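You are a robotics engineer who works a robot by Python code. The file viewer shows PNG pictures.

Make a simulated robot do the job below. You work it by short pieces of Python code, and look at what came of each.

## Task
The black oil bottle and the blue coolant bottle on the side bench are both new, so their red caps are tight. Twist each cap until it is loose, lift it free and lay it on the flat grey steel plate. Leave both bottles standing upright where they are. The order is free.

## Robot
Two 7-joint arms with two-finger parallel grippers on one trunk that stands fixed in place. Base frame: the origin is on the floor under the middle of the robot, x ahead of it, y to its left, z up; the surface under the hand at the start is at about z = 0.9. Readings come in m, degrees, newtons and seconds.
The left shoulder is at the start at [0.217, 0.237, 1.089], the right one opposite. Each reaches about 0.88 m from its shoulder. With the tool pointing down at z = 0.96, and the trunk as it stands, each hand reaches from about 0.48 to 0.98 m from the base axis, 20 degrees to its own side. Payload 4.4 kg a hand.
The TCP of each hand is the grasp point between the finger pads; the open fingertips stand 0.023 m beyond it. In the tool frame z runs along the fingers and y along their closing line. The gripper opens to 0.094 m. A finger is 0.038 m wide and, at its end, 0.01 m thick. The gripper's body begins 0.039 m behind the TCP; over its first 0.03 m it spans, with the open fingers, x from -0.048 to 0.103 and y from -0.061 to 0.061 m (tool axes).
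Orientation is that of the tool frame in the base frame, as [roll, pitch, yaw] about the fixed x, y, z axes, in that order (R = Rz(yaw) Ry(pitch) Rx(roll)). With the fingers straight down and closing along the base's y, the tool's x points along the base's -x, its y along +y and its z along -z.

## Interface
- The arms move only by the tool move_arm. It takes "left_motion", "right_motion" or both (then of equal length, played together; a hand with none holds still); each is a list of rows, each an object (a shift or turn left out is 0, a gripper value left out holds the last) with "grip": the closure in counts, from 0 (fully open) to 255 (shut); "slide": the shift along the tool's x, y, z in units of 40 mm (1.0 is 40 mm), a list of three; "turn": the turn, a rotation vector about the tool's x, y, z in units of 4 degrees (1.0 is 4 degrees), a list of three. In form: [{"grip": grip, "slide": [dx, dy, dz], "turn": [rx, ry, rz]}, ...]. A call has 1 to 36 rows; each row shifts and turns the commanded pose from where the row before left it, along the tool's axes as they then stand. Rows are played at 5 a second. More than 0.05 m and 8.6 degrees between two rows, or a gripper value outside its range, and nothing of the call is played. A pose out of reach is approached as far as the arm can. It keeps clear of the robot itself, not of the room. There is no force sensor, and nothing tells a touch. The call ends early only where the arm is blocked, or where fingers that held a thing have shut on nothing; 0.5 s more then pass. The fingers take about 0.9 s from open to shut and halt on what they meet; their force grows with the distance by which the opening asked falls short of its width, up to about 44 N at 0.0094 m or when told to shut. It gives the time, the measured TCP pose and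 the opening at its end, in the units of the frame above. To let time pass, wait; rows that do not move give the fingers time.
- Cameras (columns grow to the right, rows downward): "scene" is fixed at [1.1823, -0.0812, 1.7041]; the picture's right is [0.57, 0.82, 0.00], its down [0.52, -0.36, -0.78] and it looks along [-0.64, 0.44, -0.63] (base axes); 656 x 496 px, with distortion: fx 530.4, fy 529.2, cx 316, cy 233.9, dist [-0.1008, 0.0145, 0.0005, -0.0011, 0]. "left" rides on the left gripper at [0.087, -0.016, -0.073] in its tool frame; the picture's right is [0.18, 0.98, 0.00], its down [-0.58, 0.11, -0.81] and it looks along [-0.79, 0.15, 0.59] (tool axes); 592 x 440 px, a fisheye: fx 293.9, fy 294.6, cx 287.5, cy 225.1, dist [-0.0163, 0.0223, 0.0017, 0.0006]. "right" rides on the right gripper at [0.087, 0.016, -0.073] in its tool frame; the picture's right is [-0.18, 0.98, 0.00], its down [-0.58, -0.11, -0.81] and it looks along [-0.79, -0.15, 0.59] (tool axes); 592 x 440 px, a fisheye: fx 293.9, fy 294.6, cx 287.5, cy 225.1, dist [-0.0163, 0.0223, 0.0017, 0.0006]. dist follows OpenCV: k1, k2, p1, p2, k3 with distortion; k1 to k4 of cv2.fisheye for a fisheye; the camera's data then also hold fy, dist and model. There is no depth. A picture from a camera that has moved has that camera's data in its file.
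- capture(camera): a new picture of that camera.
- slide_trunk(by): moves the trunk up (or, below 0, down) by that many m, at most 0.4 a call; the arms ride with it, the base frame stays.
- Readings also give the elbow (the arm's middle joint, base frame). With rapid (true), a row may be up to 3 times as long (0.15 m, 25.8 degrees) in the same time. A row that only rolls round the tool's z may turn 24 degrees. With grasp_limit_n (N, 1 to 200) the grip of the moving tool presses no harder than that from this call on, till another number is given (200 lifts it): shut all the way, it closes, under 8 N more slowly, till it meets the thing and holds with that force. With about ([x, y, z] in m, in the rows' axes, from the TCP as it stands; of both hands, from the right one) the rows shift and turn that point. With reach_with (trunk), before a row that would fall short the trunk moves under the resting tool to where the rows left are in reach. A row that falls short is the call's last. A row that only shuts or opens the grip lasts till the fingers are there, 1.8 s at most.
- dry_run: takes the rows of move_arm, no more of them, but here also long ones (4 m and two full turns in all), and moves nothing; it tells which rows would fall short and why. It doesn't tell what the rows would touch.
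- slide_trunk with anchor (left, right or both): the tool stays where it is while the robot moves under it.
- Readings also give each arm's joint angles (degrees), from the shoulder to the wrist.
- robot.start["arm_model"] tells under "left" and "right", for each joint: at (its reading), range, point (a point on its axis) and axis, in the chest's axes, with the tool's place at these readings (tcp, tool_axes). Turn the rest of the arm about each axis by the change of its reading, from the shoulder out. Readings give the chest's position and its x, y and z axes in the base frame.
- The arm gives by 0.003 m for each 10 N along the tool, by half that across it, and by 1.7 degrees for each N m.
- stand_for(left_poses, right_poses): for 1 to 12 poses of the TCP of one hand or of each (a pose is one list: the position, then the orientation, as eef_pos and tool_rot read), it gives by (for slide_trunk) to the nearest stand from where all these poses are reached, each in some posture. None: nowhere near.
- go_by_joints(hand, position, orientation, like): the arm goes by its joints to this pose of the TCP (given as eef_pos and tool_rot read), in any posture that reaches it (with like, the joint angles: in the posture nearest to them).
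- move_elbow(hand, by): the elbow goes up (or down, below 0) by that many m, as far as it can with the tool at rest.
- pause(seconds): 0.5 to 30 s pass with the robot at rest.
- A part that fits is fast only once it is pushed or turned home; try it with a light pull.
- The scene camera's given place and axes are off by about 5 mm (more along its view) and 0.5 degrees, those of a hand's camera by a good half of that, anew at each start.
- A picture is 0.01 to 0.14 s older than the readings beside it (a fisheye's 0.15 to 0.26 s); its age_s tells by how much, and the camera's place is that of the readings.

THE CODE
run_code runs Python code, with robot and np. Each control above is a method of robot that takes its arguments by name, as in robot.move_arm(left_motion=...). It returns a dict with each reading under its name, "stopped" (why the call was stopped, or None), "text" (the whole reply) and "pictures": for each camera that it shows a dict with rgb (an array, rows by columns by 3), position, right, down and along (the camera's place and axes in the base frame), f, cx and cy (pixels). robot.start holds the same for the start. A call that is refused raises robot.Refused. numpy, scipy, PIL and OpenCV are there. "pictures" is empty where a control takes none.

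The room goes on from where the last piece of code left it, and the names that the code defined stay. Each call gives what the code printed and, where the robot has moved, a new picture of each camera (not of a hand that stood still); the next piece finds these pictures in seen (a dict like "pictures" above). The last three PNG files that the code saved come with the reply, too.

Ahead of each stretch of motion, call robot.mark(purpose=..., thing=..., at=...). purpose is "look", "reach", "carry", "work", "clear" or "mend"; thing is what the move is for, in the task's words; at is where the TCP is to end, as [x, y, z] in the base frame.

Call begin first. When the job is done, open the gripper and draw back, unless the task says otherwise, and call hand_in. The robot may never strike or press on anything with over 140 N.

Request:
begin()

```text
The code runs in /workdir/runs/start0.
time: 0.0
left_eef_pos: [0.3694, 0.5257, 1.2555]
left_tool_rot: [-180.0, 0.0, -180.0]
left_gripper_width: 0.0939
left_joint angles: [103.6, 146.6, -44.4, 110.4, 129.5, -114.4, 6.4]
left_elbow: [0.0637, 0.5333, 1.2568]
right_eef_pos: [0.5494, 0.0937, 1.2865]
right_tool_rot: [180.0, 0.0, 179.9]
right_gripper_width: 0.0937
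right_joint angles: [147.9, 33.5, -56.7, 83.5, -62.8, 115.2, -85.9]
right_elbow: [0.544, -0.2141, 1.2886]
trunk travel left (down, up): [-0.098, 0.291]
chest position: [0.1681, 0.0004, 1.089]
chest axes: [[0.8478, 0.0002, -0.5303], [-0.0002, 1.0, 0.0], [0.5303, 0.0001, 0.8478]]
at 0 s; pictures: scene, right, left
```

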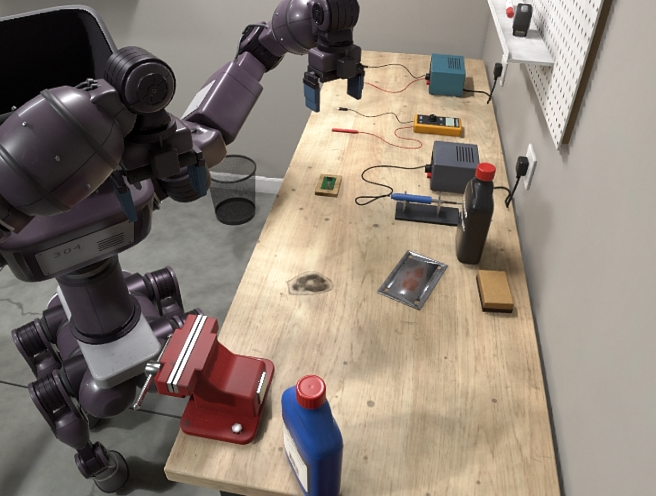

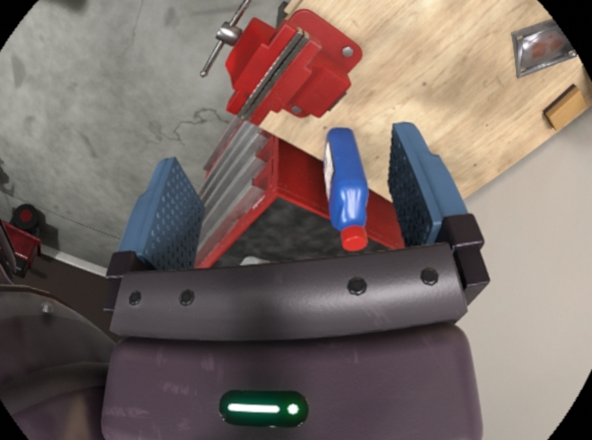

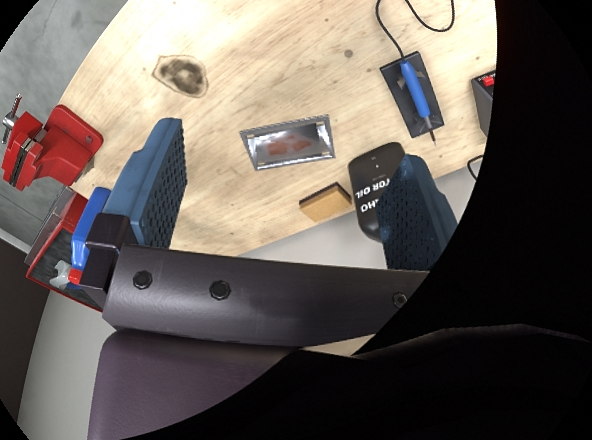

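```python
import cv2, json
from PIL import Image
s=robot.start
print(s.keys())
for k,v in s['pictures'].items():
    print(k,{a:(b if a!='rgb' else b.shape) for a,b in v.items()})
print(json.dumps(s['arm_model'],default=lambda o:np.asarray(o).tolist()))
P0=s['pictures']
for k,v in P0.items():
    Image.fromarray(v['rgb']).resize((v['rgb'].shape[1]*2,v['rgb'].shape[0]*2),Image.LANCZOS).save(f'{k}0.png')
```

```text
dict_keys(['stopped', 'text', 'time', 'left_eef_pos', 'left_tool_rot', 'left_gripper_width', 'left_joint angles', 'left_elbow', 'right_eef_pos', 'right_tool_rot', 'right_gripper_width', 'right_joint angles', 'right_elbow', 'trunk travel left (down, up)', 'chest position', 'chest axes', 'pictures', 'arm_model'])
scene {'position': array([ 1.1823, -0.0812,  1.7041]), 'right': array([0.5674, 0.8234, 0.    ]), 'down': array([ 0.5183, -0.3571, -0.7771]), 'along': array([-0.6399,  0.4409, -0.6294]), 'f': 530.4, 'cx': 316.0, 'cy': 233.9, 'fy': 529.2, 'dist': array([-0.1008,  0.0145,  0.0005, -0.0011,  0.    ]), 'model': 'radial', 'age_s': 0.123, 'rgb': (496, 656, 3)}
right {'position': array([0.4618, 0.1089, 1.3591]), 'right': array([1.848e-01, 9.828e-01, 4.000e-04]), 'down': array([ 0.5824, -0.1098,  0.8054]), 'along': array([ 0.7916, -0.1487, -0.5927]), 'f': 293.9, 'cx': 287.5, 'cy': 225.1, 'fy': 294.6, 'dist': array([-0.0163,  0.0223,  0.0017,  0.0006]), 'model': 'fisheye', 'age_s': 0.186, 'rgb': (440, 592, 3)}
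left {'position': array([0.2816, 0.5095, 1.3308]), 'right': array([-1.826e-01,  9.832e-01,  3.000e-04]), 'down': array([0.5816, 0.1078, 0.8063]), 'along': array([ 0.7927,  0.1474, -0.5915]), 'f': 293.9, 'cx': 287.5, 'cy': 225.1, 'fy': 294.6, 'dist': array([-0.0163,  0.0223,  0.0017,  0.0006]), 'model': 'fisheye', 'age_s': 0.222, 'rgb': (440, 592, 3)}
{"left": {"at": [103.65, 146.62, -44.37, 110.38, 129.49, -114.37, 6.41], "range": [[-66.0, 170.0], [-23.0, 147.0], [-147.0, 147.0], [2.0, 144.0], [-164.0, 164.0], [-115.0, 115.0], [-172.0, 172.0]], "point": [[0.02, 0.1708, 0.0], [0.0412, 0.2368, 0.0258], [-0.0281, 0.3247, 0.0354], [-0.1786, 0.5354, 0.0867], [-0.1323, 0.5493, 0.1911], [-0.0033, 0.5253, 0.3861], [0.0259, 0.5253, 0.3394]], "axis": [[0.0, -0.9553, -0.2955], [-0.236, -0.2872, 0.9284], [0.6173, -0.7822, -0.0851], [0.7015, 0.5961, -0.3906], [-0.5489, 0.1023, -0.8296], [-0.0952, -0.9937, -0.0595], [-0.5299, 0.0, 0.848]], "slides": [false, false, false, false, false, false, false], "tcp": [0.0826, 0.5253, 0.2487], "tool_axes": [[-0.848, 0.0006, -0.5299], [0.0005, 1.0, 0.0003], [0.5299, 0.0, -0.848]]}, "right": {"at": [147.86, 33.5, -56.75, 83.54, -62.84, 115.16, -85.94], "range": [[-66.0, 170.0], [-23.0, 147.0], [-147.0, 147.0], [2.0, 144.0], [-164.0, 164.0], [-115.0, 115.0], [-172.0, 172.0]], "point": [[0.02, -0.1708, 0.0], [0.0316, -0.2329, 0.0386], [0.089, -0.236, 0.1351], [0.212, -0.2145, 0.3676], [0.1984, -0.1188, 0.43], [0.1327, 0.0934, 0.5068], [0.1618, 0.0934, 0.4601]], "axis": [[0.0, -0.9553, 0.2955], [0.8467, -0.1572, -0.5083], [0.5106, -0.0281, 0.8593], [-0.79, -0.4098, 0.456], [-0.2797, 0.9028, 0.3267], [-0.8461, -0.071, -0.5283], [0.5297, 0.0001, -0.8482]], "slides": [false, false, false, false, false, false, false], "tcp": [0.2185, 0.0934, 0.3694], "tool_axes":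 [[-0.8482, -0.0002, -0.5297], [-0.0002, 1.0, 0.0], [0.5297, 0.0001, -0.8482]]}}
at 0 s; pictures: scene0.png, right0.png, left0.png
```

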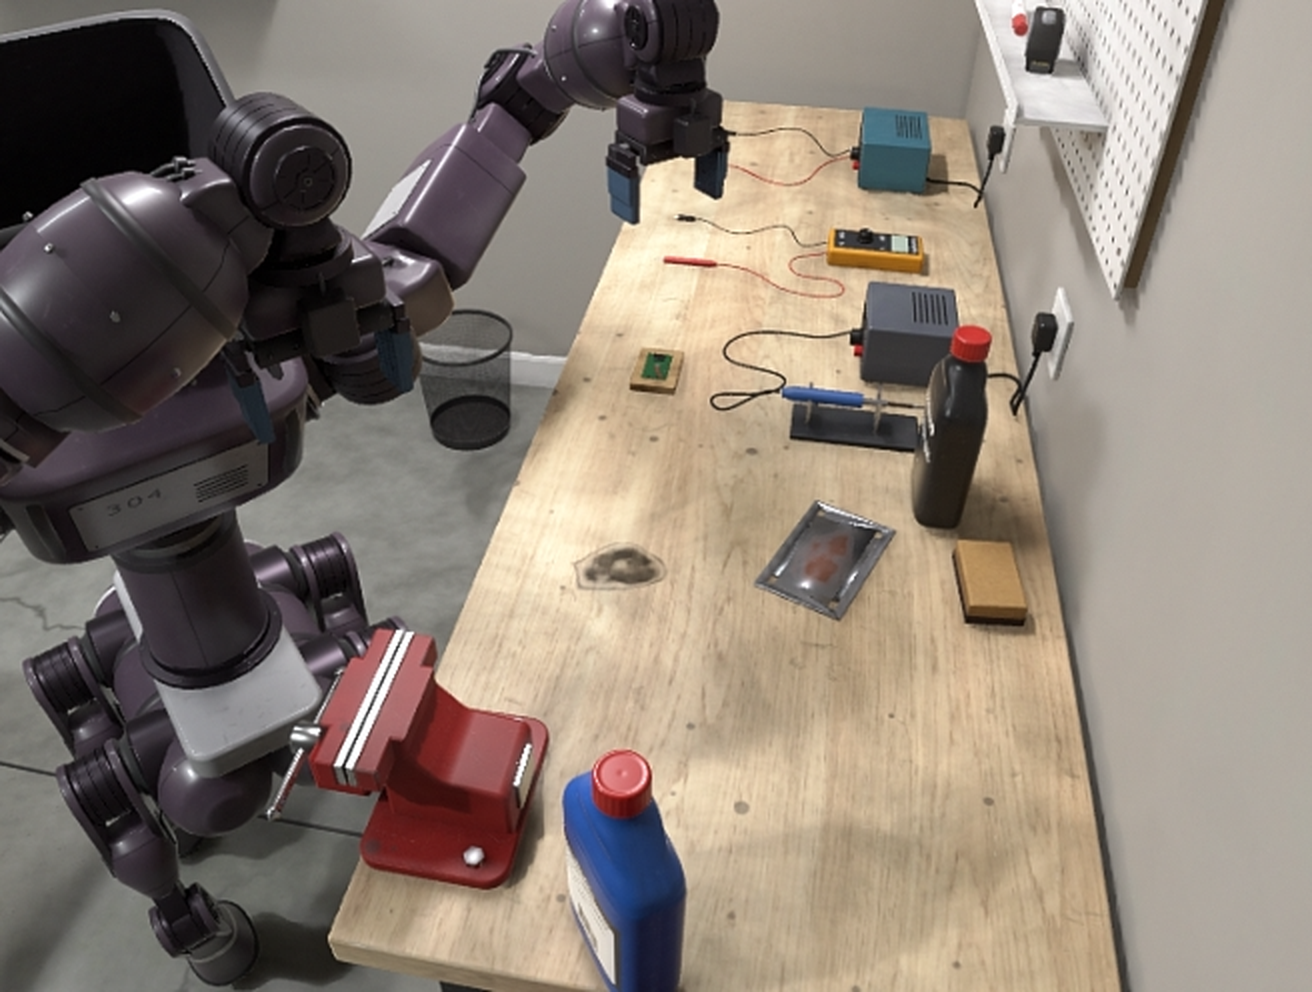

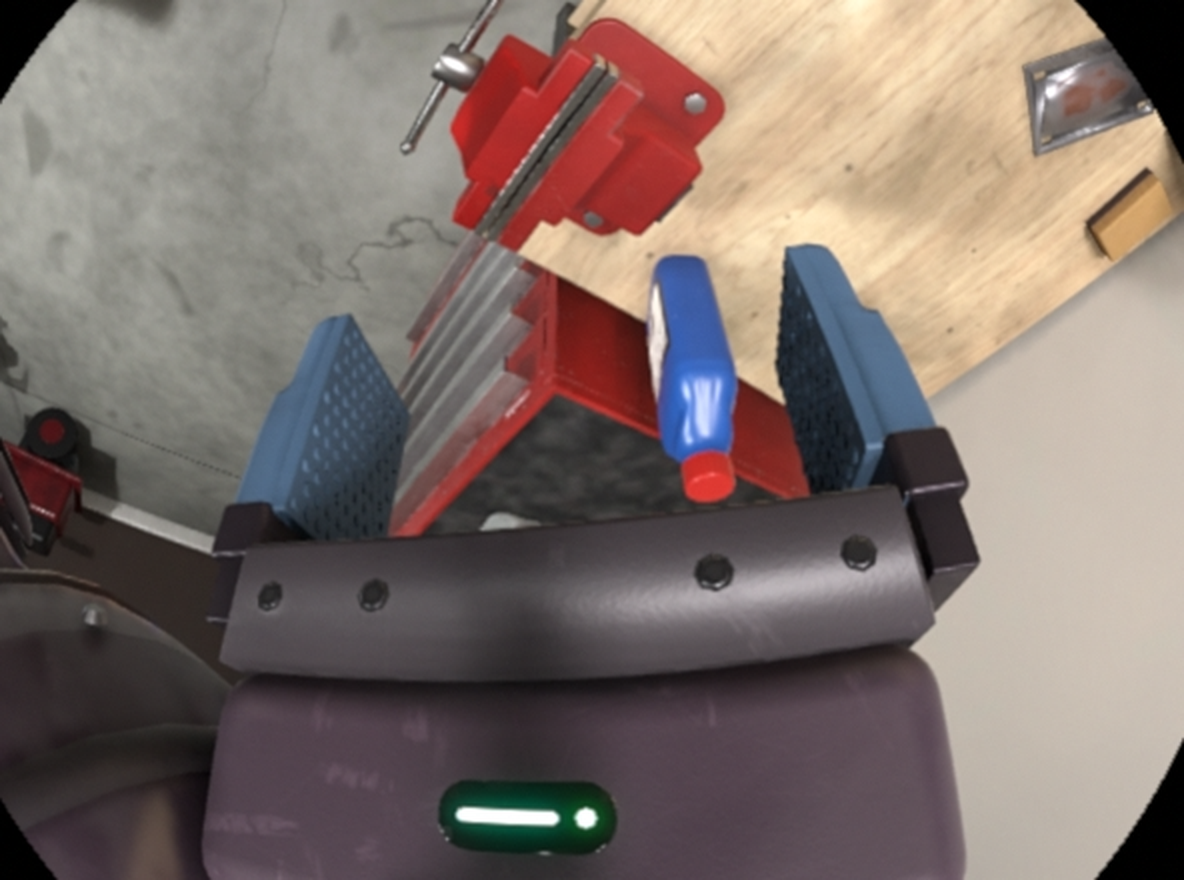

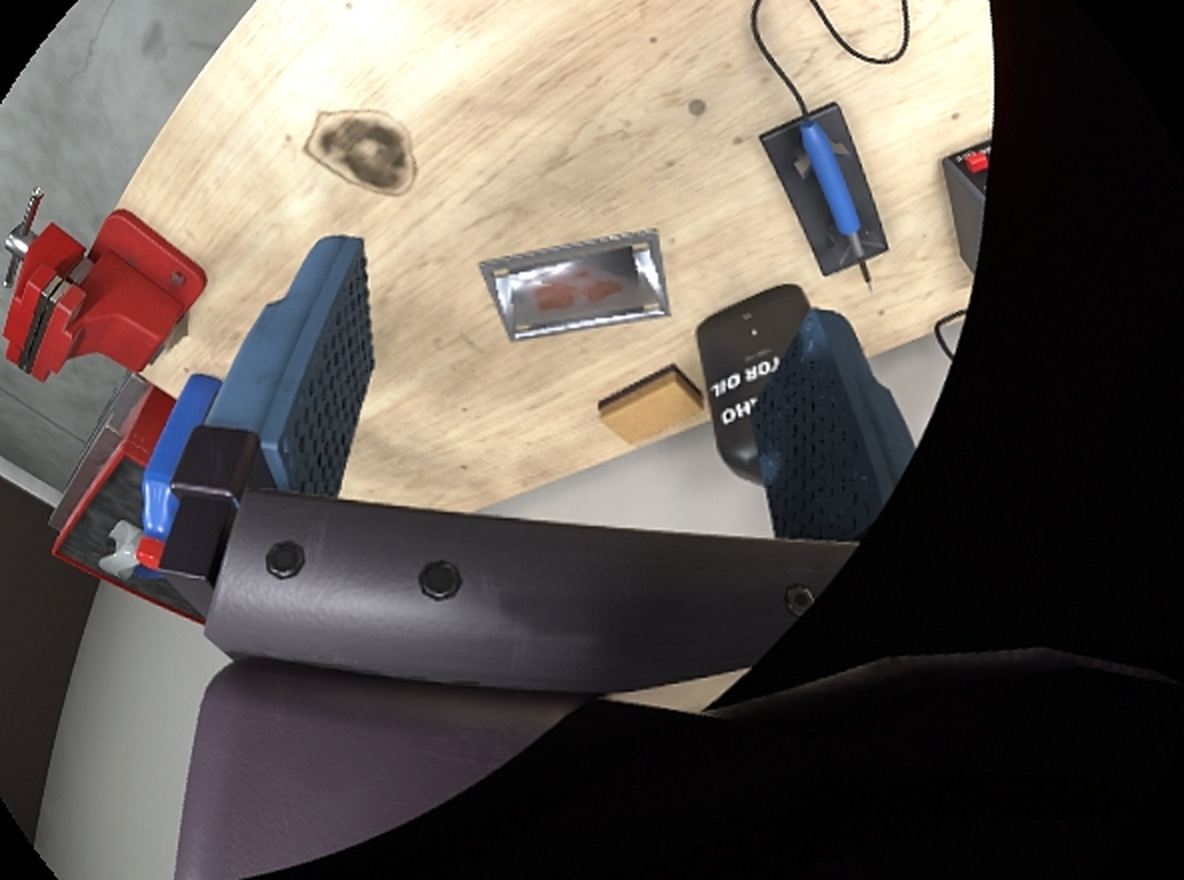

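```python
from scipy.spatial.transform import Rotation as Rot
np.set_printoptions(precision=4,suppress=True,linewidth=160)
def Kof(c): return np.array([[c['f'],0,c['cx']],[0,c['fy'],c['cy']],[0,0,1.]])
def Rof(c): return np.stack([c['right'],c['down'],c['along']],1)
def ray(c,u,v):
    p=np.array([[[u,v]]],float)
    if c['model']=='fisheye':
        x=(u-c['cx'])/c['f']; y=(v-c['cy'])/c['fy']; td=np.hypot(x,y); k=c['dist']; t=td
        for _ in range(30):
            f=t*(1+k[0]*t**2+k[1]*t**4+k[2]*t**6+k[3]*t**8)-td
            t-=f/(1+3*k[0]*t**2+5*k[1]*t**4+7*k[2]*t**6+9*k[3]*t**8)
        d=np.array([np.sin(t)*x/td,np.sin(t)*y/td,np.cos(t)])
    else:
        q=cv2.undistortPointsIter(p,Kof(c),np.array(c['dist'],float),None,None,(3,50,1e-9))[0,0]
        d=np.array([q[0],q[1],1.])
    d=Rof(c)@d
    return np.array(c['position']),d/np.linalg.norm(d)
def proj(c,X):
    X=np.atleast_2d(np.array(X,float)); Y=(X-c['position'])@Rof(c)
    if c['model']=='fisheye':
        r=np.hypot(Y[:,0],Y[:,1]); t=np.arctan2(r,Y[:,2]); k=c['dist']
        td=t*(1+k[0]*t**2+k[1]*t**4+k[2]*t**6+k[3]*t**8)
        return np.stack([c['cx']+c['f']*td*Y[:,0]/r,c['cy']+c['fy']*td*Y[:,1]/r],1)
    return cv2.projectPoints(Y,np.zeros(3),np.zeros(3),Kof(c),np.array(c['dist'],float))[0][:,0]
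def onz(c,u,v,z):
    o,d=ray(c,u,v); return o+d*(z-o[2])/d[2]
def tri(*obs):
    A=np.zeros((3,3));b=np.zeros(3);rs=[]
    for c,u,v in obs:
        o,d=ray(c,u,v);M=np.eye(3)-np.outer(d,d);A+=M;b+=M@o;rs.append((o,M))
    X=np.linalg.solve(A,b)
    return X,[float(np.round(np.linalg.norm(M@(X-o)),4)) for o,M in rs]
def crop(c,x0,y0,x1,y1,k,name,pts=None,grid=10,gamma=1.0,lines=None):
    im=c['rgb'][y0:y1,x0:x1]
    if gamma!=1.0: im=(255*(im/255.)**gamma).astype(np.uint8)
    im=cv2.resize(im,None,fx=k,fy=k,interpolation=cv2.INTER_CUBIC).copy()
    f=lambda p:(int(round((p[0]-x0+.5)*k)),int(round((p[1]-y0+.5)*k)))
    if grid:
        for x in range(-(-x0//grid)*grid,x1,grid):
            X=f((x,0))[0]; cv2.line(im,(X,0),(X,8),(255,255,0),1); cv2.putText(im,str(x),(X-12,20),0,0.38,(0,255,0),1)
        for y in range(-(-y0//grid)*grid,y1,grid):
            Y=f((0,y))[1]; cv2.line(im,(0,Y),(8,Y),(255,255,0),1); cv2.putText(im,str(y),(10,Y+4),0,0.38,(0,255,0),1)
        for x in range(-(-x0//grid)*grid,x1,grid):
            for y in range(-(-y0//grid)*grid,y1,grid):
                cv2.circle(im,f((x,y)),1,(0,255,255),-1)
    if pts is not None:
        for p in pts: cv2.circle(im,f(p),2,(0,255,0),-1)
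    if lines is not None:
        for L in lines:
            for a,b in zip(L[:-1],L[1:]): cv2.line(im,f(a),f(b),(0,255,0),1,cv2.LINE_AA)
    Image.fromarray(im).save(name)
S=P0['scene'];RC=P0['right'];LC=P0['left']
crop(S,370,150,530,320,6,'a.png',gamma=0.7)
crop(S,260,360,380,496,7,'b.png',gamma=0.8)
crop(RC,300,115,400,260,7,'c.png')
```

```text
at 0 s; pictures: a.png, b.png, c.png
```

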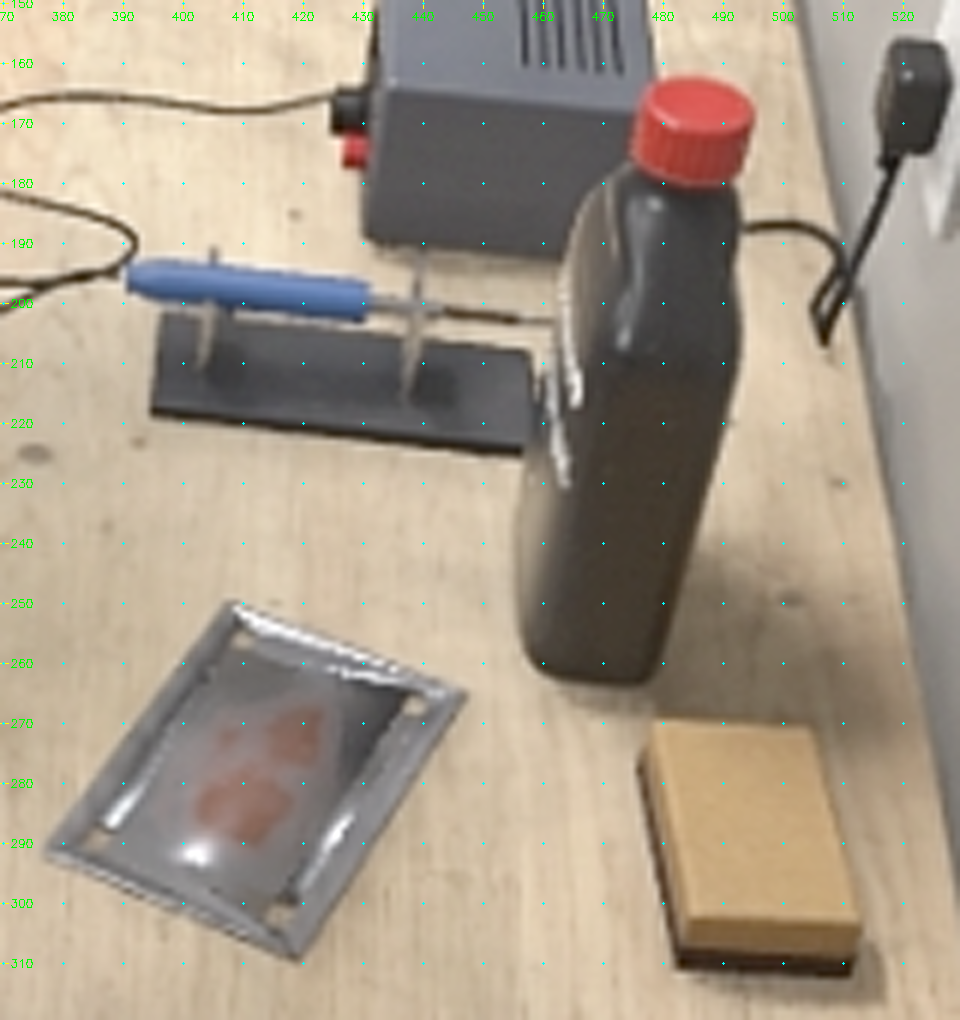

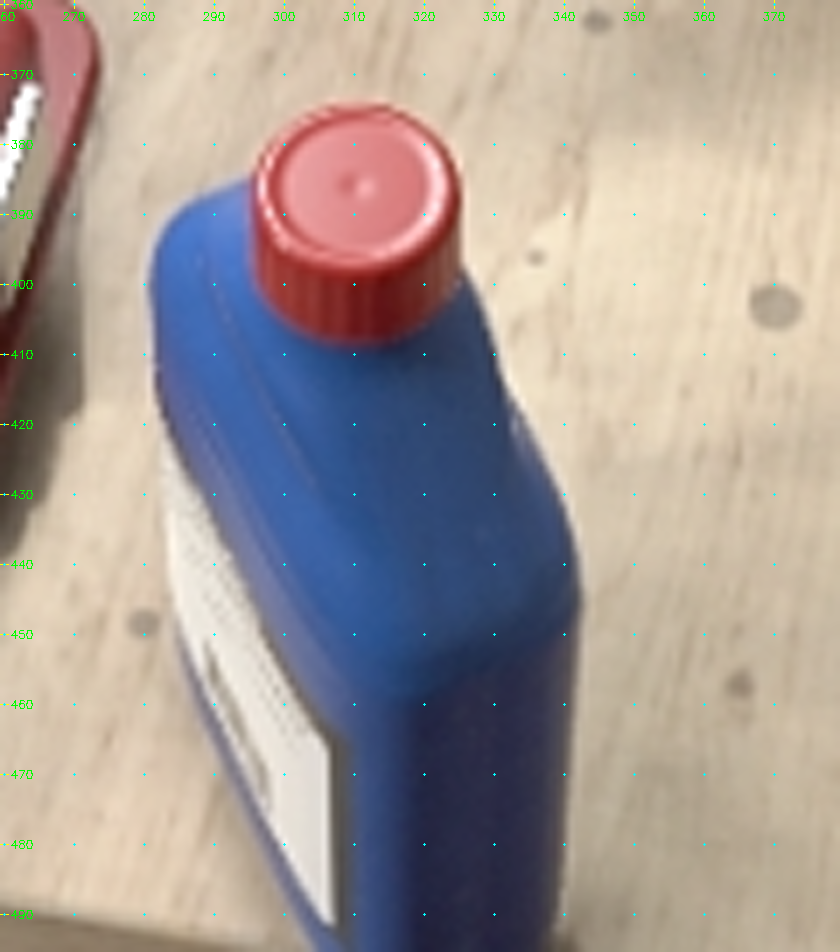

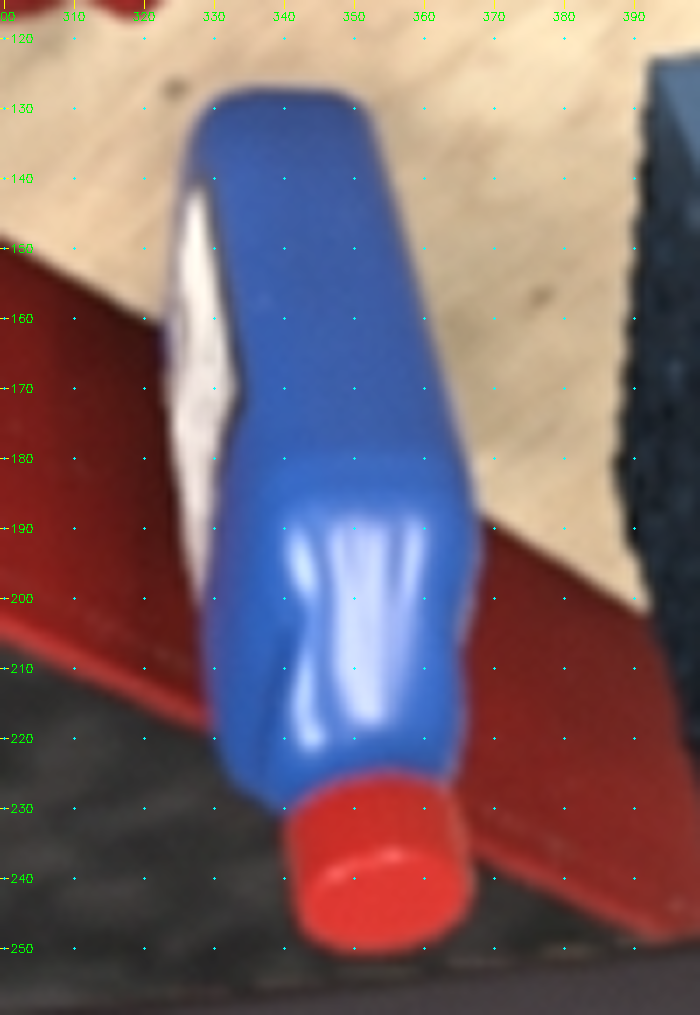

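```python
crop(LC,225,100,425,255,6,'a.png',gamma=0.7)
crop(LC,50,175,130,300,7,'b.png',gamma=0.8)
crop(RC,490,5,592,140,7,'c.png')
print('blue cap top',tri((S,310.3,386),(RC,354.3,243.3)))
print('knots',tri((S,370,403.3),(RC,378,158)), tri((S,280,448.5),(RC,324.5,127.2)),tri((S,365,457.3),(RC,376.5,157)))
```

```text
blue cap top (array([0.8444, 0.1416, 1.1216]), [0.0011, 0.0011])
knots (array([0.8344, 0.2354, 0.9616]), [0.0267, 0.0267]) (array([0.7868, 0.1196, 0.897 ]), [0.0006, 0.0006]) (array([0.8779, 0.2229, 0.8968]), [0.0016, 0.0016])
at 0 s; pictures: a.png, b.png, c.png
```

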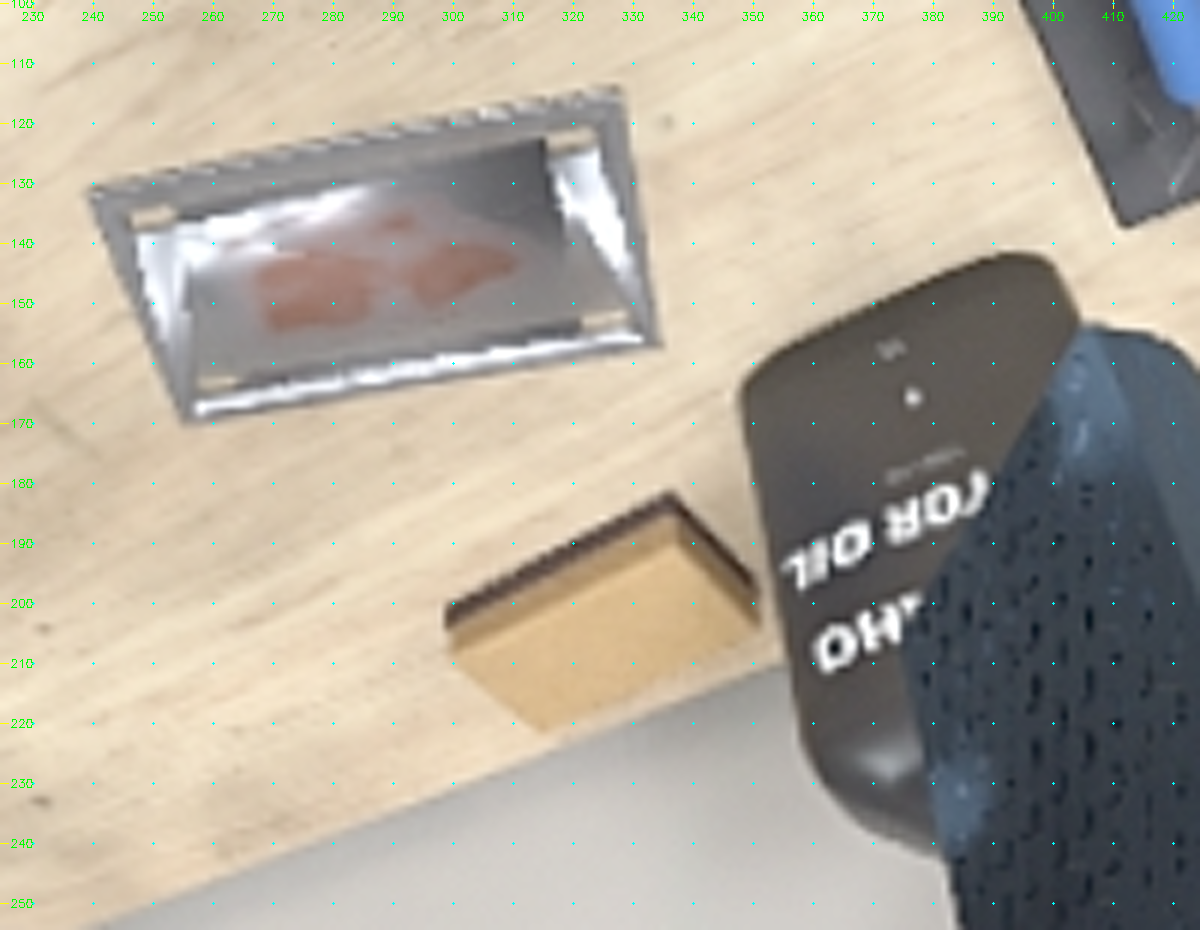

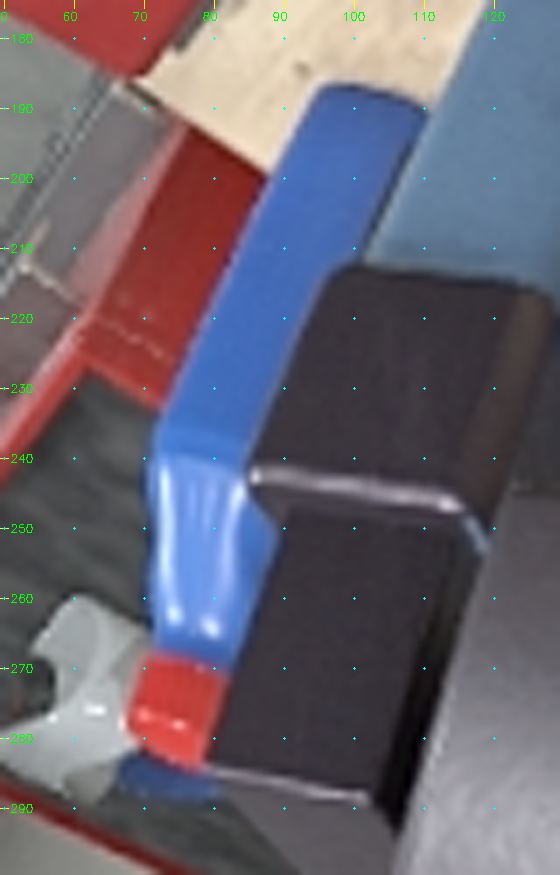

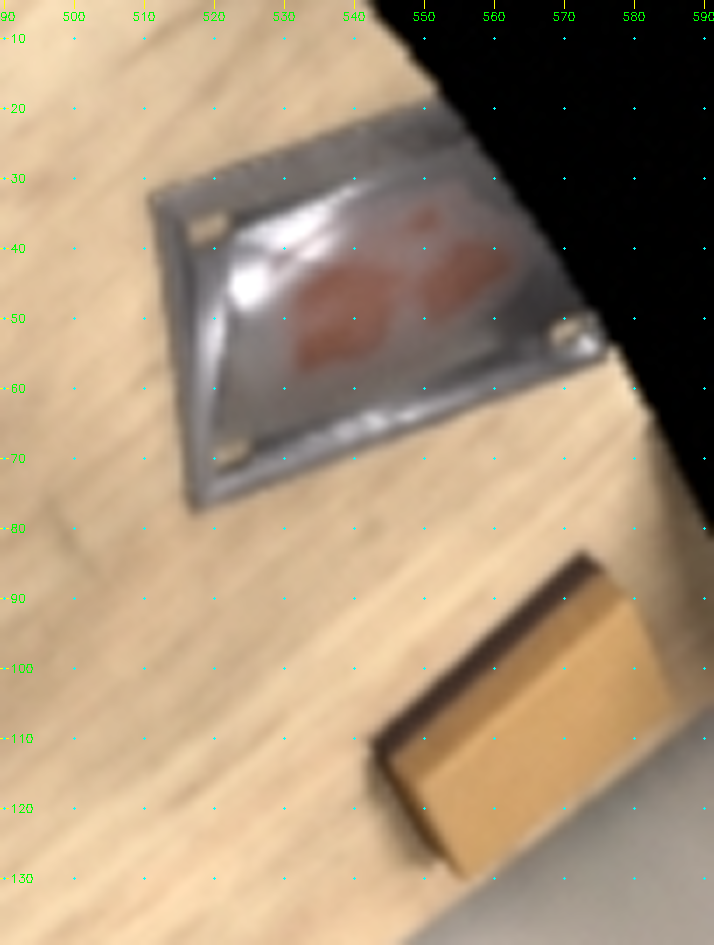

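```python
pc=[tri((S,376.8,291),(LC,238.5,131),(RC,510.5,32.3)),tri((S,418.8,310),(LC,255.5,170),(RC,517,77.8)),tri((S,447.8,265),(LC,335,157)),tri((S,407.5,249.5),(LC,328,113.7))]
for p in pc: print(p)
print('plate centre',np.mean([p[0] for p in pc],0))
print('block',tri((S,482,311),(LC,298.5,200.5),(RC,542.5,110.3)),tri((S,513,303.5),(LC,315.5,222),(RC,556,130.3)))
z=0.898
print('bench edge near robot',[onz(S,*p,z) for p in [(165,467),(220,332),(277,193),(311,111)]])
print('bench edge wall',[onz(S,*p,z) for p in [(558,494),(530,305),(507,190),(483,60)]])
print('end edge',[onz(S,*p,z) for p in [(165,467),(260,489)]],[onz(RC,*p,z) for p in [(300,148),(368,188),(392,202)]])
print('oil base S',[onz(S,*p,z) for p in [(457,258),(461,263),(476,264),(479,260)]])
print('oil base L',[onz(LC,*p,z) for p in [(348,165),(352,159.5),(370,150),(390,141.5),(399,143)]])
print('blue base R',[onz(RC,*p,z) for p in [(328,131),(332,127.5),(348,127.5),(352,130)]])
for zz in (1.10,1.12,1.13,1.14): print(zz,'oil cap',onz(S,485.5,167,zz))
print('vise',[onz(S,*p,z) for p in [(181,428),(250,444),(274,362)]],tri((S,205,316),(RC,298.5,29)),tri((S,172,384),(RC,243,118)))
print('solder stand',[onz(S,*p,z) for p in [(395,218.5),(457,225.5)]],[onz(LC,*p,z) for p in [(412,138),(380,68),(418,51),(444,124)]])
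print('psu',[onz(S,*p,z) for p in [(431,190),(465,193)]])
```

```text
(array([0.5992, 0.4776, 0.8976]), [0.0031, 0.0017, 0.004])
(array([0.6905, 0.5173, 0.8971]), [0.0022, 0.0027, 0.0029])
(array([0.6252, 0.666 , 0.8989]), [0.0008, 0.0008])
(array([0.5329, 0.6261, 0.8991]), [0.0003, 0.0003])
plate centre [0.612  0.5718 0.8982]
block (array([0.7675, 0.6232, 0.8959]), [0.0016, 0.0019, 0.0028]) (array([0.8045, 0.6697, 0.9211]), [0.0024, 0.0035, 0.0046])
bench edge near robot [array([ 0.713 , -0.0494,  0.898 ]), array([0.5092, 0.1524, 0.898 ]), array([0.1603, 0.4964, 0.898 ]), array([-0.1969,  0.8485,  0.898 ])]
bench edge wall [array([1.1034, 0.4287, 0.898 ]), array([0.8148, 0.7196, 0.898 ]), array([0.5017, 1.0225, 0.898 ]), array([-0.2   ,  1.7281,  0.898 ])]
end edge [array([ 0.713 , -0.0494,  0.898 ]), array([0.8281, 0.0586, 0.898 ])] [array([0.8286, 0.0654, 0.898 ]), array([0.9697, 0.2039, 0.898 ]), array([1.0306, 0.2676, 0.898 ])]
oil base S [array([0.6198, 0.7009, 0.898 ]), array([0.6372, 0.6958, 0.898 ]), array([0.6595, 0.7218, 0.898 ]), array([0.654, 0.738, 0.898])]
oil base L [array([0.6409, 0.6991, 0.898 ]), array([0.6252, 0.7021, 0.898 ]), array([0.5937, 0.7287, 0.898 ]), array([0.564 , 0.7593, 0.898 ]), array([0.5625, 0.7786, 0.898 ])]
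blue base R [array([0.7958, 0.1246, 0.898 ]), array([0.7887, 0.133 , 0.898 ]), array([0.7929, 0.1634, 0.898 ]), array([0.7999, 0.1709, 0.898 ])]
1.1 oil cap [0.5865 0.7777 1.1   ]
1.12 oil cap [0.6062 0.7493 1.12  ]
1.13 oil cap [0.6161 0.7351 1.13  ]
1.14 oil cap [0.626  0.7208 1.14  ]
vise [array([0.6625, 0.0011, 0.898 ]), array([0.753 , 0.0835, 0.898 ]), array([0.632 , 0.2028, 0.898 ])] (array([0.5585, 0.1084, 1.015 ]), [0.0049, 0.0049]) (array([0.6638, 0.0089, 1.02  ]), [0.0009, 0.0009])
solder stand [array([0.4246, 0.6819, 0.898 ]), array([0.534 , 0.7907, 0.898 ])] [array([0.5438, 0.7991, 0.898 ]), array([0.428 , 0.6839, 0.898 ]), array([0.3796, 0.7326, 0.898 ]), array([0.4935, 0.8477, 0.898 ])]
psu [array([0.3836, 0.8475, 0.898 ]), array([0.4461, 0.9143, 0.898 ])]
at 0 s; pictures: none, as the robot has not moved
```

```python
AM=s['arm_model']
def chest(r): return np.array(r['chest position']),np.array(r['chest axes']).T
def fk(hand,q,ch):
    m=AM[hand]; R=np.eye(3); t=np.zeros(3); pts=[];axs=[]
    for i in range(7):
        p=np.array(m['point'][i]); a=np.array(m['axis'][i]); a=a/np.linalg.norm(a)
        pts.append(R@p+t); axs.append(R@a)
        Ri=Rot.from_rotvec(a*np.radians(q[i]-m['at'][i])).as_matrix()
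        t=R@(p-Ri@p)+t; R=R@Ri
    tcp=R@np.array(m['tcp'])+t; Rt=R@np.array(m['tool_axes']).T
    c,C=ch
    return c+C@tcp, C@Rt, np.array(pts)@C.T+c, np.array(axs)@C.T
ch0=chest(s)
im=cv2.resize(S['rgb'],None,fx=2,fy=2,interpolation=cv2.INTER_CUBIC); im=(255*(im/255.)**0.6).astype(np.uint8)
for h in ('left','right'):
    p,R,pts,axs=fk(h,s[h+'_joint angles'],ch0); print(h,p,'\n',pts)
    for X,rad in zip(list(pts)+[p],[.06,.06,.06,.06,.06,.045,.04,.01]):
        u=proj(S,X)[0]*2; d=(X-S['position'])@S['along']
        cv2.circle(im,tuple(int(v) for v in u),3,(0,255,0),-1); cv2.circle(im,tuple(int(v) for v in u),int(2*530*rad/d),(0,255,0),1)
    X=pts[5]+(pts[4]-pts[5])*0.5;u=proj(S,X)[0]*2; d=(X-S['position'])@S['along']; cv2.circle(im,tuple(int(v) for v in u),int(2*530*.07/d),(255,255,0),1)
Image.fromarray(im[:700,:900]).save('a.png')
def rpy(R): return Rot.from_matrix(R).as_euler('xyz',degrees=True)
def Rm(e): return Rot.from_euler('xyz',e,degrees=True).as_matrix()
def Rside(az,tilt,camup=True):
    a=np.radians(az);t=np.radians(tilt)
    z=np.array([np.cos(a)*np.cos(t),np.sin(a)*np.cos(t),-np.sin(t)]); x=np.array([np.cos(a)*np.sin(t),np.sin(a)*np.sin(t),np.cos(t)])
    if not camup: x=-x
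    return np.stack([x,np.cross(z,x),z],1)
def pose(p,R): return [float(v) for v in list(p)+list(rpy(R))]
for nm,kw in [('R oil body',dict(right_poses=[pose([0.63,0.715,1.0],Rside(67,5))])),('R plate down',dict(right_poses=[pose([0.63,0.53,0.925],Rside(60,90))])),('R plate 20',dict(right_poses=[pose([0.63,0.53,0.925],Rside(62,20))])),
   ('R blue',dict(right_poses=[pose([0.815,0.146,1.02],Rside(-8,30,False))])),('R blue up',dict(right_poses=[pose([0.815,0.146,1.02],Rside(-8,15,True))])),('L caps',dict(left_poses=[[0.844,0.142,1.12,180,0,180],[0.61,0.745,1.12,180,0,180],[0.61,0.57,0.925,180,0,180]]))]:
    try: print(nm,robot.stand_for(**kw)['text'])
    except Exception as e: print(nm,'ERR',e)
```

```text
left [0.37   0.5257 1.2557] 
 [[0.185  0.1712 1.0784]
 [0.2167 0.2372 1.089 ]
 [0.163  0.3251 1.1339]
 [0.0627 0.5358 1.2573]
 [0.1575 0.5497 1.3212]
 [0.3704 0.5257 1.4177]
 [0.3703 0.5257 1.3627]]
right [0.549  0.0938 1.2869] 
 [[ 0.1851 -0.1704  1.0784]
 [ 0.2154 -0.2325  1.105 ]
 [ 0.3152 -0.2356  1.1564]
 [ 0.5427 -0.214   1.2885]
 [ 0.5642 -0.1184  1.3487]
 [ 0.5491  0.0937  1.4489]
 [ 0.549   0.0937  1.3939]]
R oil body by: None
R plate down by: None
R plate 20 by: None
R blue by: 0.0
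R blue up by: 0.0
L caps by: 0.0
at 0 s; pictures: scene, a.png
```

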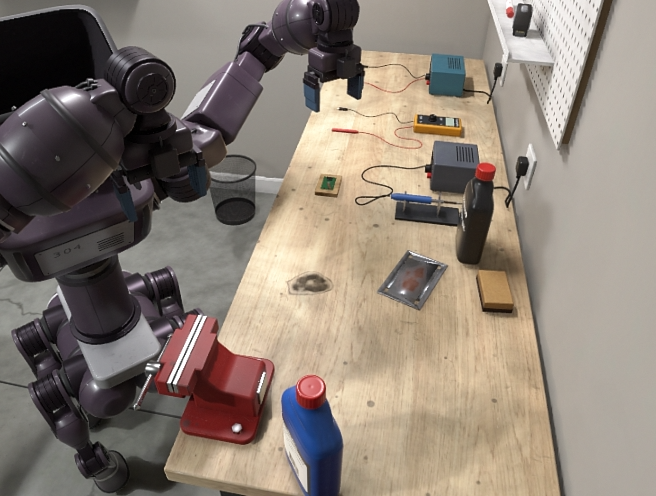

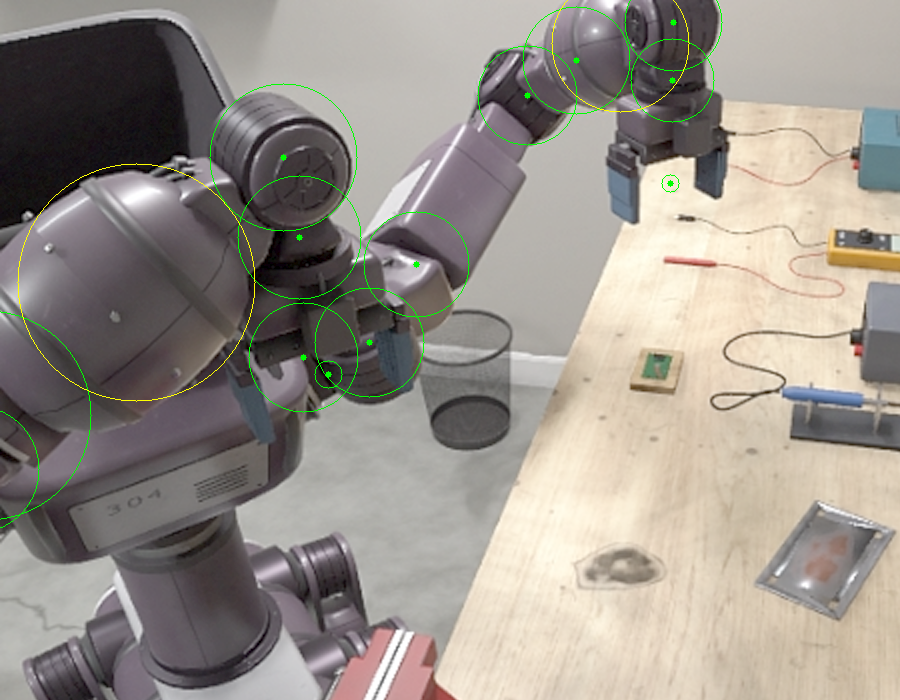

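```python
from scipy.optimize import least_squares, minimize
from scipy.spatial import ConvexHull
ZT=0.898
def rrect(cx,cy,yaw,a,b,r,z,n=8):
    P=[]
    for k,(sx,sy) in enumerate([(1,1),(-1,1),(-1,-1),(1,-1)]):
        for t in np.linspace(k*np.pi/2,(k+1)*np.pi/2,n): P.append([sx*(a-r)+r*np.cos(t),sy*(b-r)+r*np.sin(t)])
    P=np.array(P);c,sn=np.cos(np.radians(yaw)),np.sin(np.radians(yaw))
    return np.stack([cx+c*P[:,0]-sn*P[:,1],cy+sn*P[:,0]+c*P[:,1],np.full(len(P),z)],1)
def circ(cx,cy,r,z,n=48):
    t=np.linspace(0,2*np.pi,n);return np.stack([cx+r*np.cos(t),cy+r*np.sin(t),np.full(n,z)],1)
def hulld(c,X,pts):
    H=ConvexHull(proj(c,X)); E=H.equations
    return (np.array(pts,float)@E[:,:2].T+E[:,2]).max(1)
# blue cap
capS=[(310,374),(300.5,377),(295.4,386),(295.6,396),(299,404.5),(310,409),(321,404.5),(325,396),(325.3,386),(321,377.5)]
capR=[(354,224.3),(345,227),(340,233),(341.3,243),(345,249.3),(352,250.7),(361,248.5),(367,241),(365.5,231)]
def fcap(x):
    X=np.vstack([circ(x[0],x[1],x[2],x[3]),circ(x[0],x[1],x[2],x[4])]);return np.r_[hulld(S,X,capS),hulld(RC,X,capR)]
o=least_squares(fcap,[.844,.142,.019,1.10,1.122],x_scale=.001);print('blue cap',o.x,np.abs(o.fun).max()); bc=o.x
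bS=[(280.8,398),(281.5,415),(283,435),(285.5,452),(292,469),(299,485),(304,494),(339,490),(340.5,470),(342.3,446),(340,434),(285,389)]
bR=[(340,127),(332,127.6),(348,127.6),(327.5,132),(352.5,132),(325,143),(323.2,160),(323.5,180),(356.5,147),(361,163),(365,179),(368,191),(326.5,196)]
def fb(x):
    X=np.vstack([rrect(*x[:6],ZT+.002),rrect(*x[:6],x[6])]);return np.r_[hulld(S,X,bS),hulld(RC,X,bR),(x[0]-bc[0])*200,(x[1]-bc[1])*200]
o=least_squares(fb,[.844,.142,-8,.055,.027,.014,1.06],x_scale=[.001,.001,1,.001,.001,.001,.001]);print('blue body',o.x,o.fun); bb=o.x
ocS=[(485,162.2),(478,164.3),(475.5,170),(474.6,176),(478,179.3),(485,180.7),(492,179),(494.3,173),(495.2,168),(492,163.8)]
oS=[(455.3,242),(455.8,252),(457.5,259),(462,263),(470,263.8),(477,263),(480.5,257),(484,244),(488,229),(492,213),(457,231),(461,209),(463.5,194)]
oL=[(348,166),(351,160.5),(360,155),(375,147.8),(390,141.7),(397,142),(401,146),(404,153),(350.5,180),(354,200),(357.5,220)]
def fo(x):
    X=np.vstack([rrect(*x[:6],ZT+.002),rrect(*x[:6],x[6])]);C=np.vstack([circ(x[0],x[1],x[7],x[8]),circ(x[0],x[1],x[7],x[9])])
    return np.r_[hulld(S,X,oS),hulld(LC,X,oL),hulld(S,C,ocS),(x[5]-bb[5])*100,(x[6]-bb[6])*50]
o=least_squares(fo,[.61,.745,-43,.055,.027,.014,1.06,.019,1.10,1.122],x_scale=[.001,.001,1]+[.001]*7);print('oil',o.x,o.fun); ob=o.x
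def wire(c,b,cap):
    L=[rrect(*b[:6],ZT),rrect(*b[:6],b[6]),circ(cap[0],cap[1],cap[2],cap[3]),circ(cap[0],cap[1],cap[2],cap[4])]
    return [proj(c,np.vstack([l,l[:1]])) for l in L]
oc=np.r_[ob[:2],ob[7:]]
crop(S,120,300,360,496,5,'a.png',gamma=0.7,lines=wire(S,bb,bc))
crop(RC,190,0,390,260,4,'b.png',lines=wire(RC,bb,bc))
crop(S,420,150,530,290,6,'c.png',gamma=0.7,lines=wire(S,ob,oc))
```

```text
blue cap [0.845  0.1417 0.0196 1.0997 1.1221] 0.9129490381121173
blue body [  0.8488   0.1393 -10.0595   0.0615   0.0264   0.0204   1.0523] [-0.3015  0.2931  0.3766 -0.7736 -0.3038 -0.1311 -1.0031 -0.1514 -0.026   0.1246  0.2556 -0.1432 -0.1351  0.4182  0.2134 -0.0382 -0.1672  0.5497  0.6563
  1.163  -0.1871  0.1147 -0.0673 -0.1413  0.0136  0.7668 -0.4786]
oil [  0.6099   0.7457 -42.7677   0.058    0.0261   0.0235   1.0539   0.0193   1.1005   1.1233] [ 0.3786  0.8233  0.4838  0.5751 -0.5541 -0.2508 -0.0613  0.0833  0.213   0.093  -0.4902  0.1083  0.7388 -0.3162 -0.8642 -0.4974 -0.5001 -0.7519 -0.0353
 -0.0033  0.1235 -0.1561  0.1525  0.4611 -0.0039 -0.6037  0.2366  0.3837  0.3013 -0.3236 -0.3842  0.0923 -0.0463  0.3952  0.3079  0.0817]
at 0 s; pictures: a.png, b.png, c.png
```

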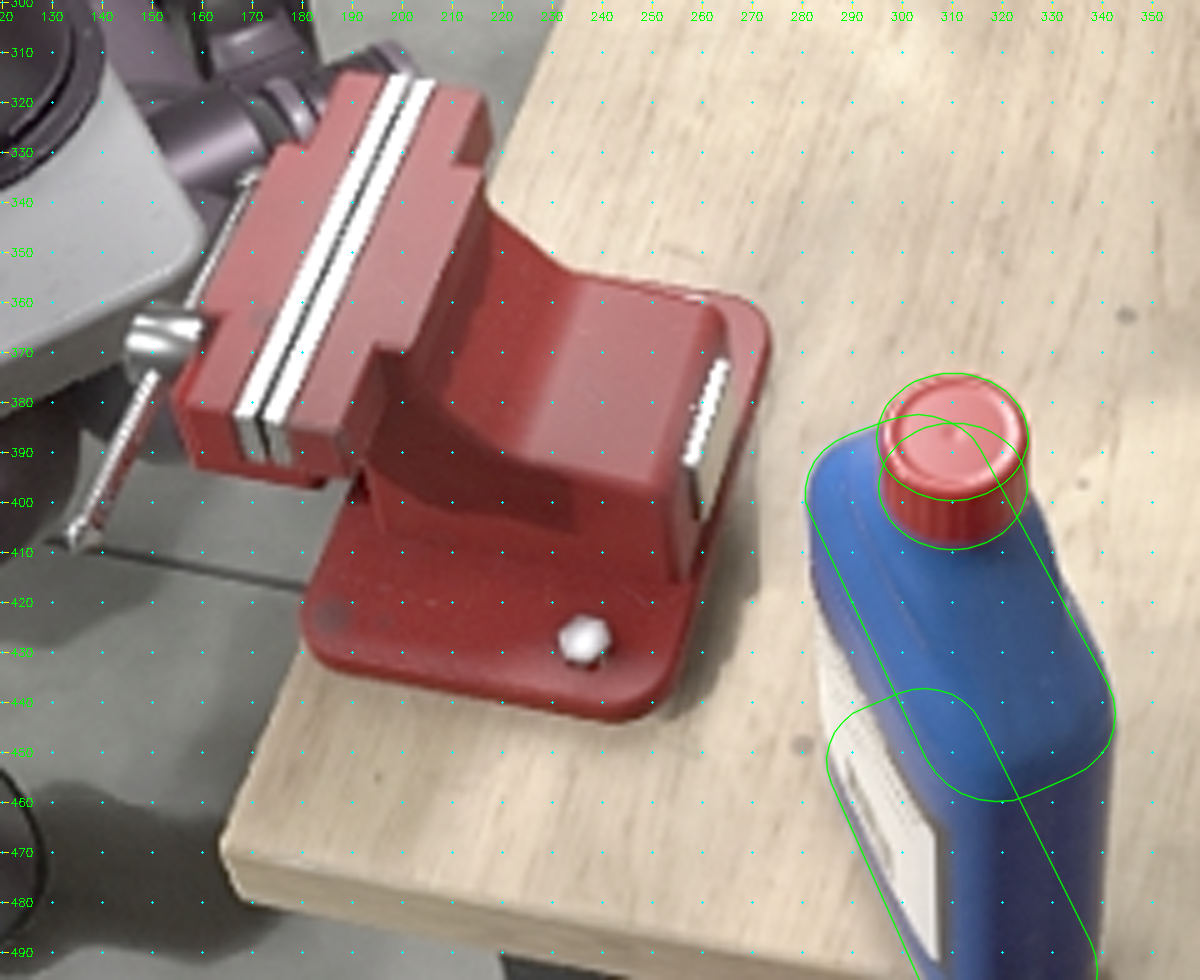

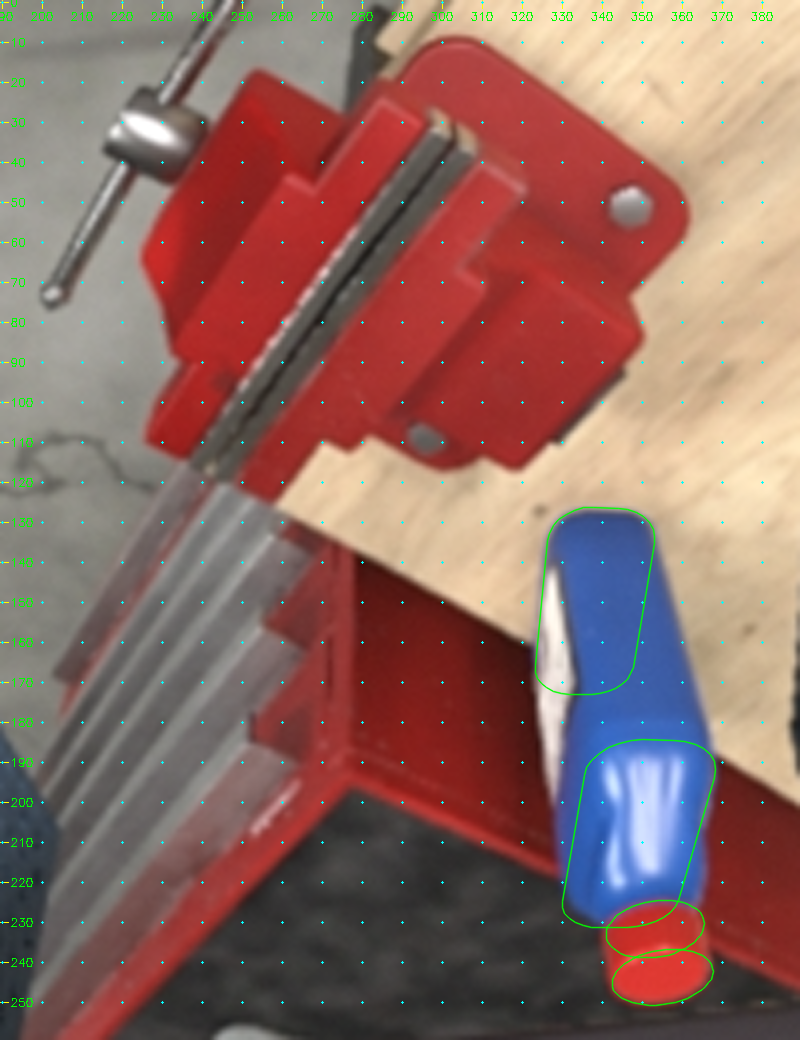

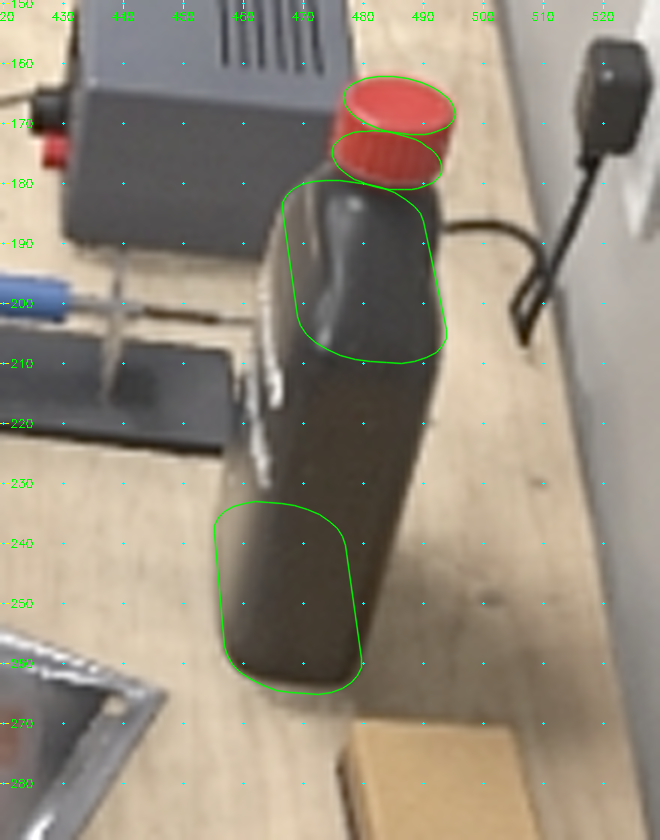

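```python
for a,b in [((188,314),(285.5,24)),((215.5,317.5),(321,47)),((154,379),(226,109)),((186,385),(258,126)),((263,361),(351,83)),((252,397),(319,117)),((236.5,427),(296,109)),((135,407),(202.5,73)),((153,367),(227,33)),((216,333),(312,71)),((202,370),(278,112))]:
    X,e=tri((S,*a),(RC,*b)); print(X,e,'u,v',np.round([(X[0]+X[1])/2**.5,(X[1]-X[0])/2**.5],3))
for p,z in [((221,391),.968),((236,354),.968),((181,425),.912),((250,440),.912),((274,365),.912)]:
    X=onz(S,*p,z);print(X,np.round([(X[0]+X[1])/2**.5,(X[1]-X[0])/2**.5],3))
# wall things: intersect with the wall plane
def onplane(c,u,v,n,d0):
    o,d=ray(c,u,v); n=np.array(n); return o+d*(d0-o@n)/(d@n)
for p in [(531,146),(526,189),(560,148),(552,66),(612,0)]:
    print(p,onplane(S,*p,[1,1,0],1.55))
```

```text
[0.5462 0.0897 1.023 ] [0.0012, 0.0012] u,v [ 0.45  -0.323]
[0.5808 0.1249 1.0237] [0.0006, 0.0006] u,v [ 0.499 -0.322]
[ 0.6425 -0.0098  1.0228] [0.0023, 0.0023] u,v [ 0.447 -0.461]
[0.6795 0.026  1.0227] [0.0011, 0.0011] u,v [ 0.499 -0.462]
[0.6644 0.1651 0.9638] [0.0, 0.0] u,v [ 0.587 -0.353]
[0.7179 0.1121 0.9653] [0.0012, 0.0012] u,v [ 0.587 -0.428]
[0.7249 0.0751 0.9189] [0.0008, 0.0008] u,v [ 0.566 -0.459]
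[ 0.6132 -0.0511  0.9422] [0.0005, 0.0005] u,v [ 0.397 -0.47 ]
[0.5592 0.005  0.9497] [0.0016, 0.0016] u,v [ 0.399 -0.392]
[0.6113 0.1103 1.0223] [0.0005, 0.0005] u,v [ 0.51  -0.354]
[0.6649 0.0581 1.0196] [0.0001, 0.0001] u,v [ 0.511 -0.429]
[0.6814 0.0763 0.968 ] [ 0.536 -0.428]
[0.6281 0.1325 0.968 ] [ 0.538 -0.35 ]
[0.6663 0.0019 0.912 ] [ 0.473 -0.47 ]
[0.7542 0.0841 0.912 ] [ 0.593 -0.474]
[0.6474 0.1943 0.912 ] [ 0.595 -0.32 ]
(531, 146) [0.5495 1.0005 1.0653]
(526, 189) [0.594  0.956  0.9787]
(560, 148) [0.7051 0.8449 1.1837]
(552, 66) [0.5472 1.0028 1.2707]
(612, 0) [0.7336 0.8164 1.4859]
at 0 s; pictures: none, as the robot has not moved
```

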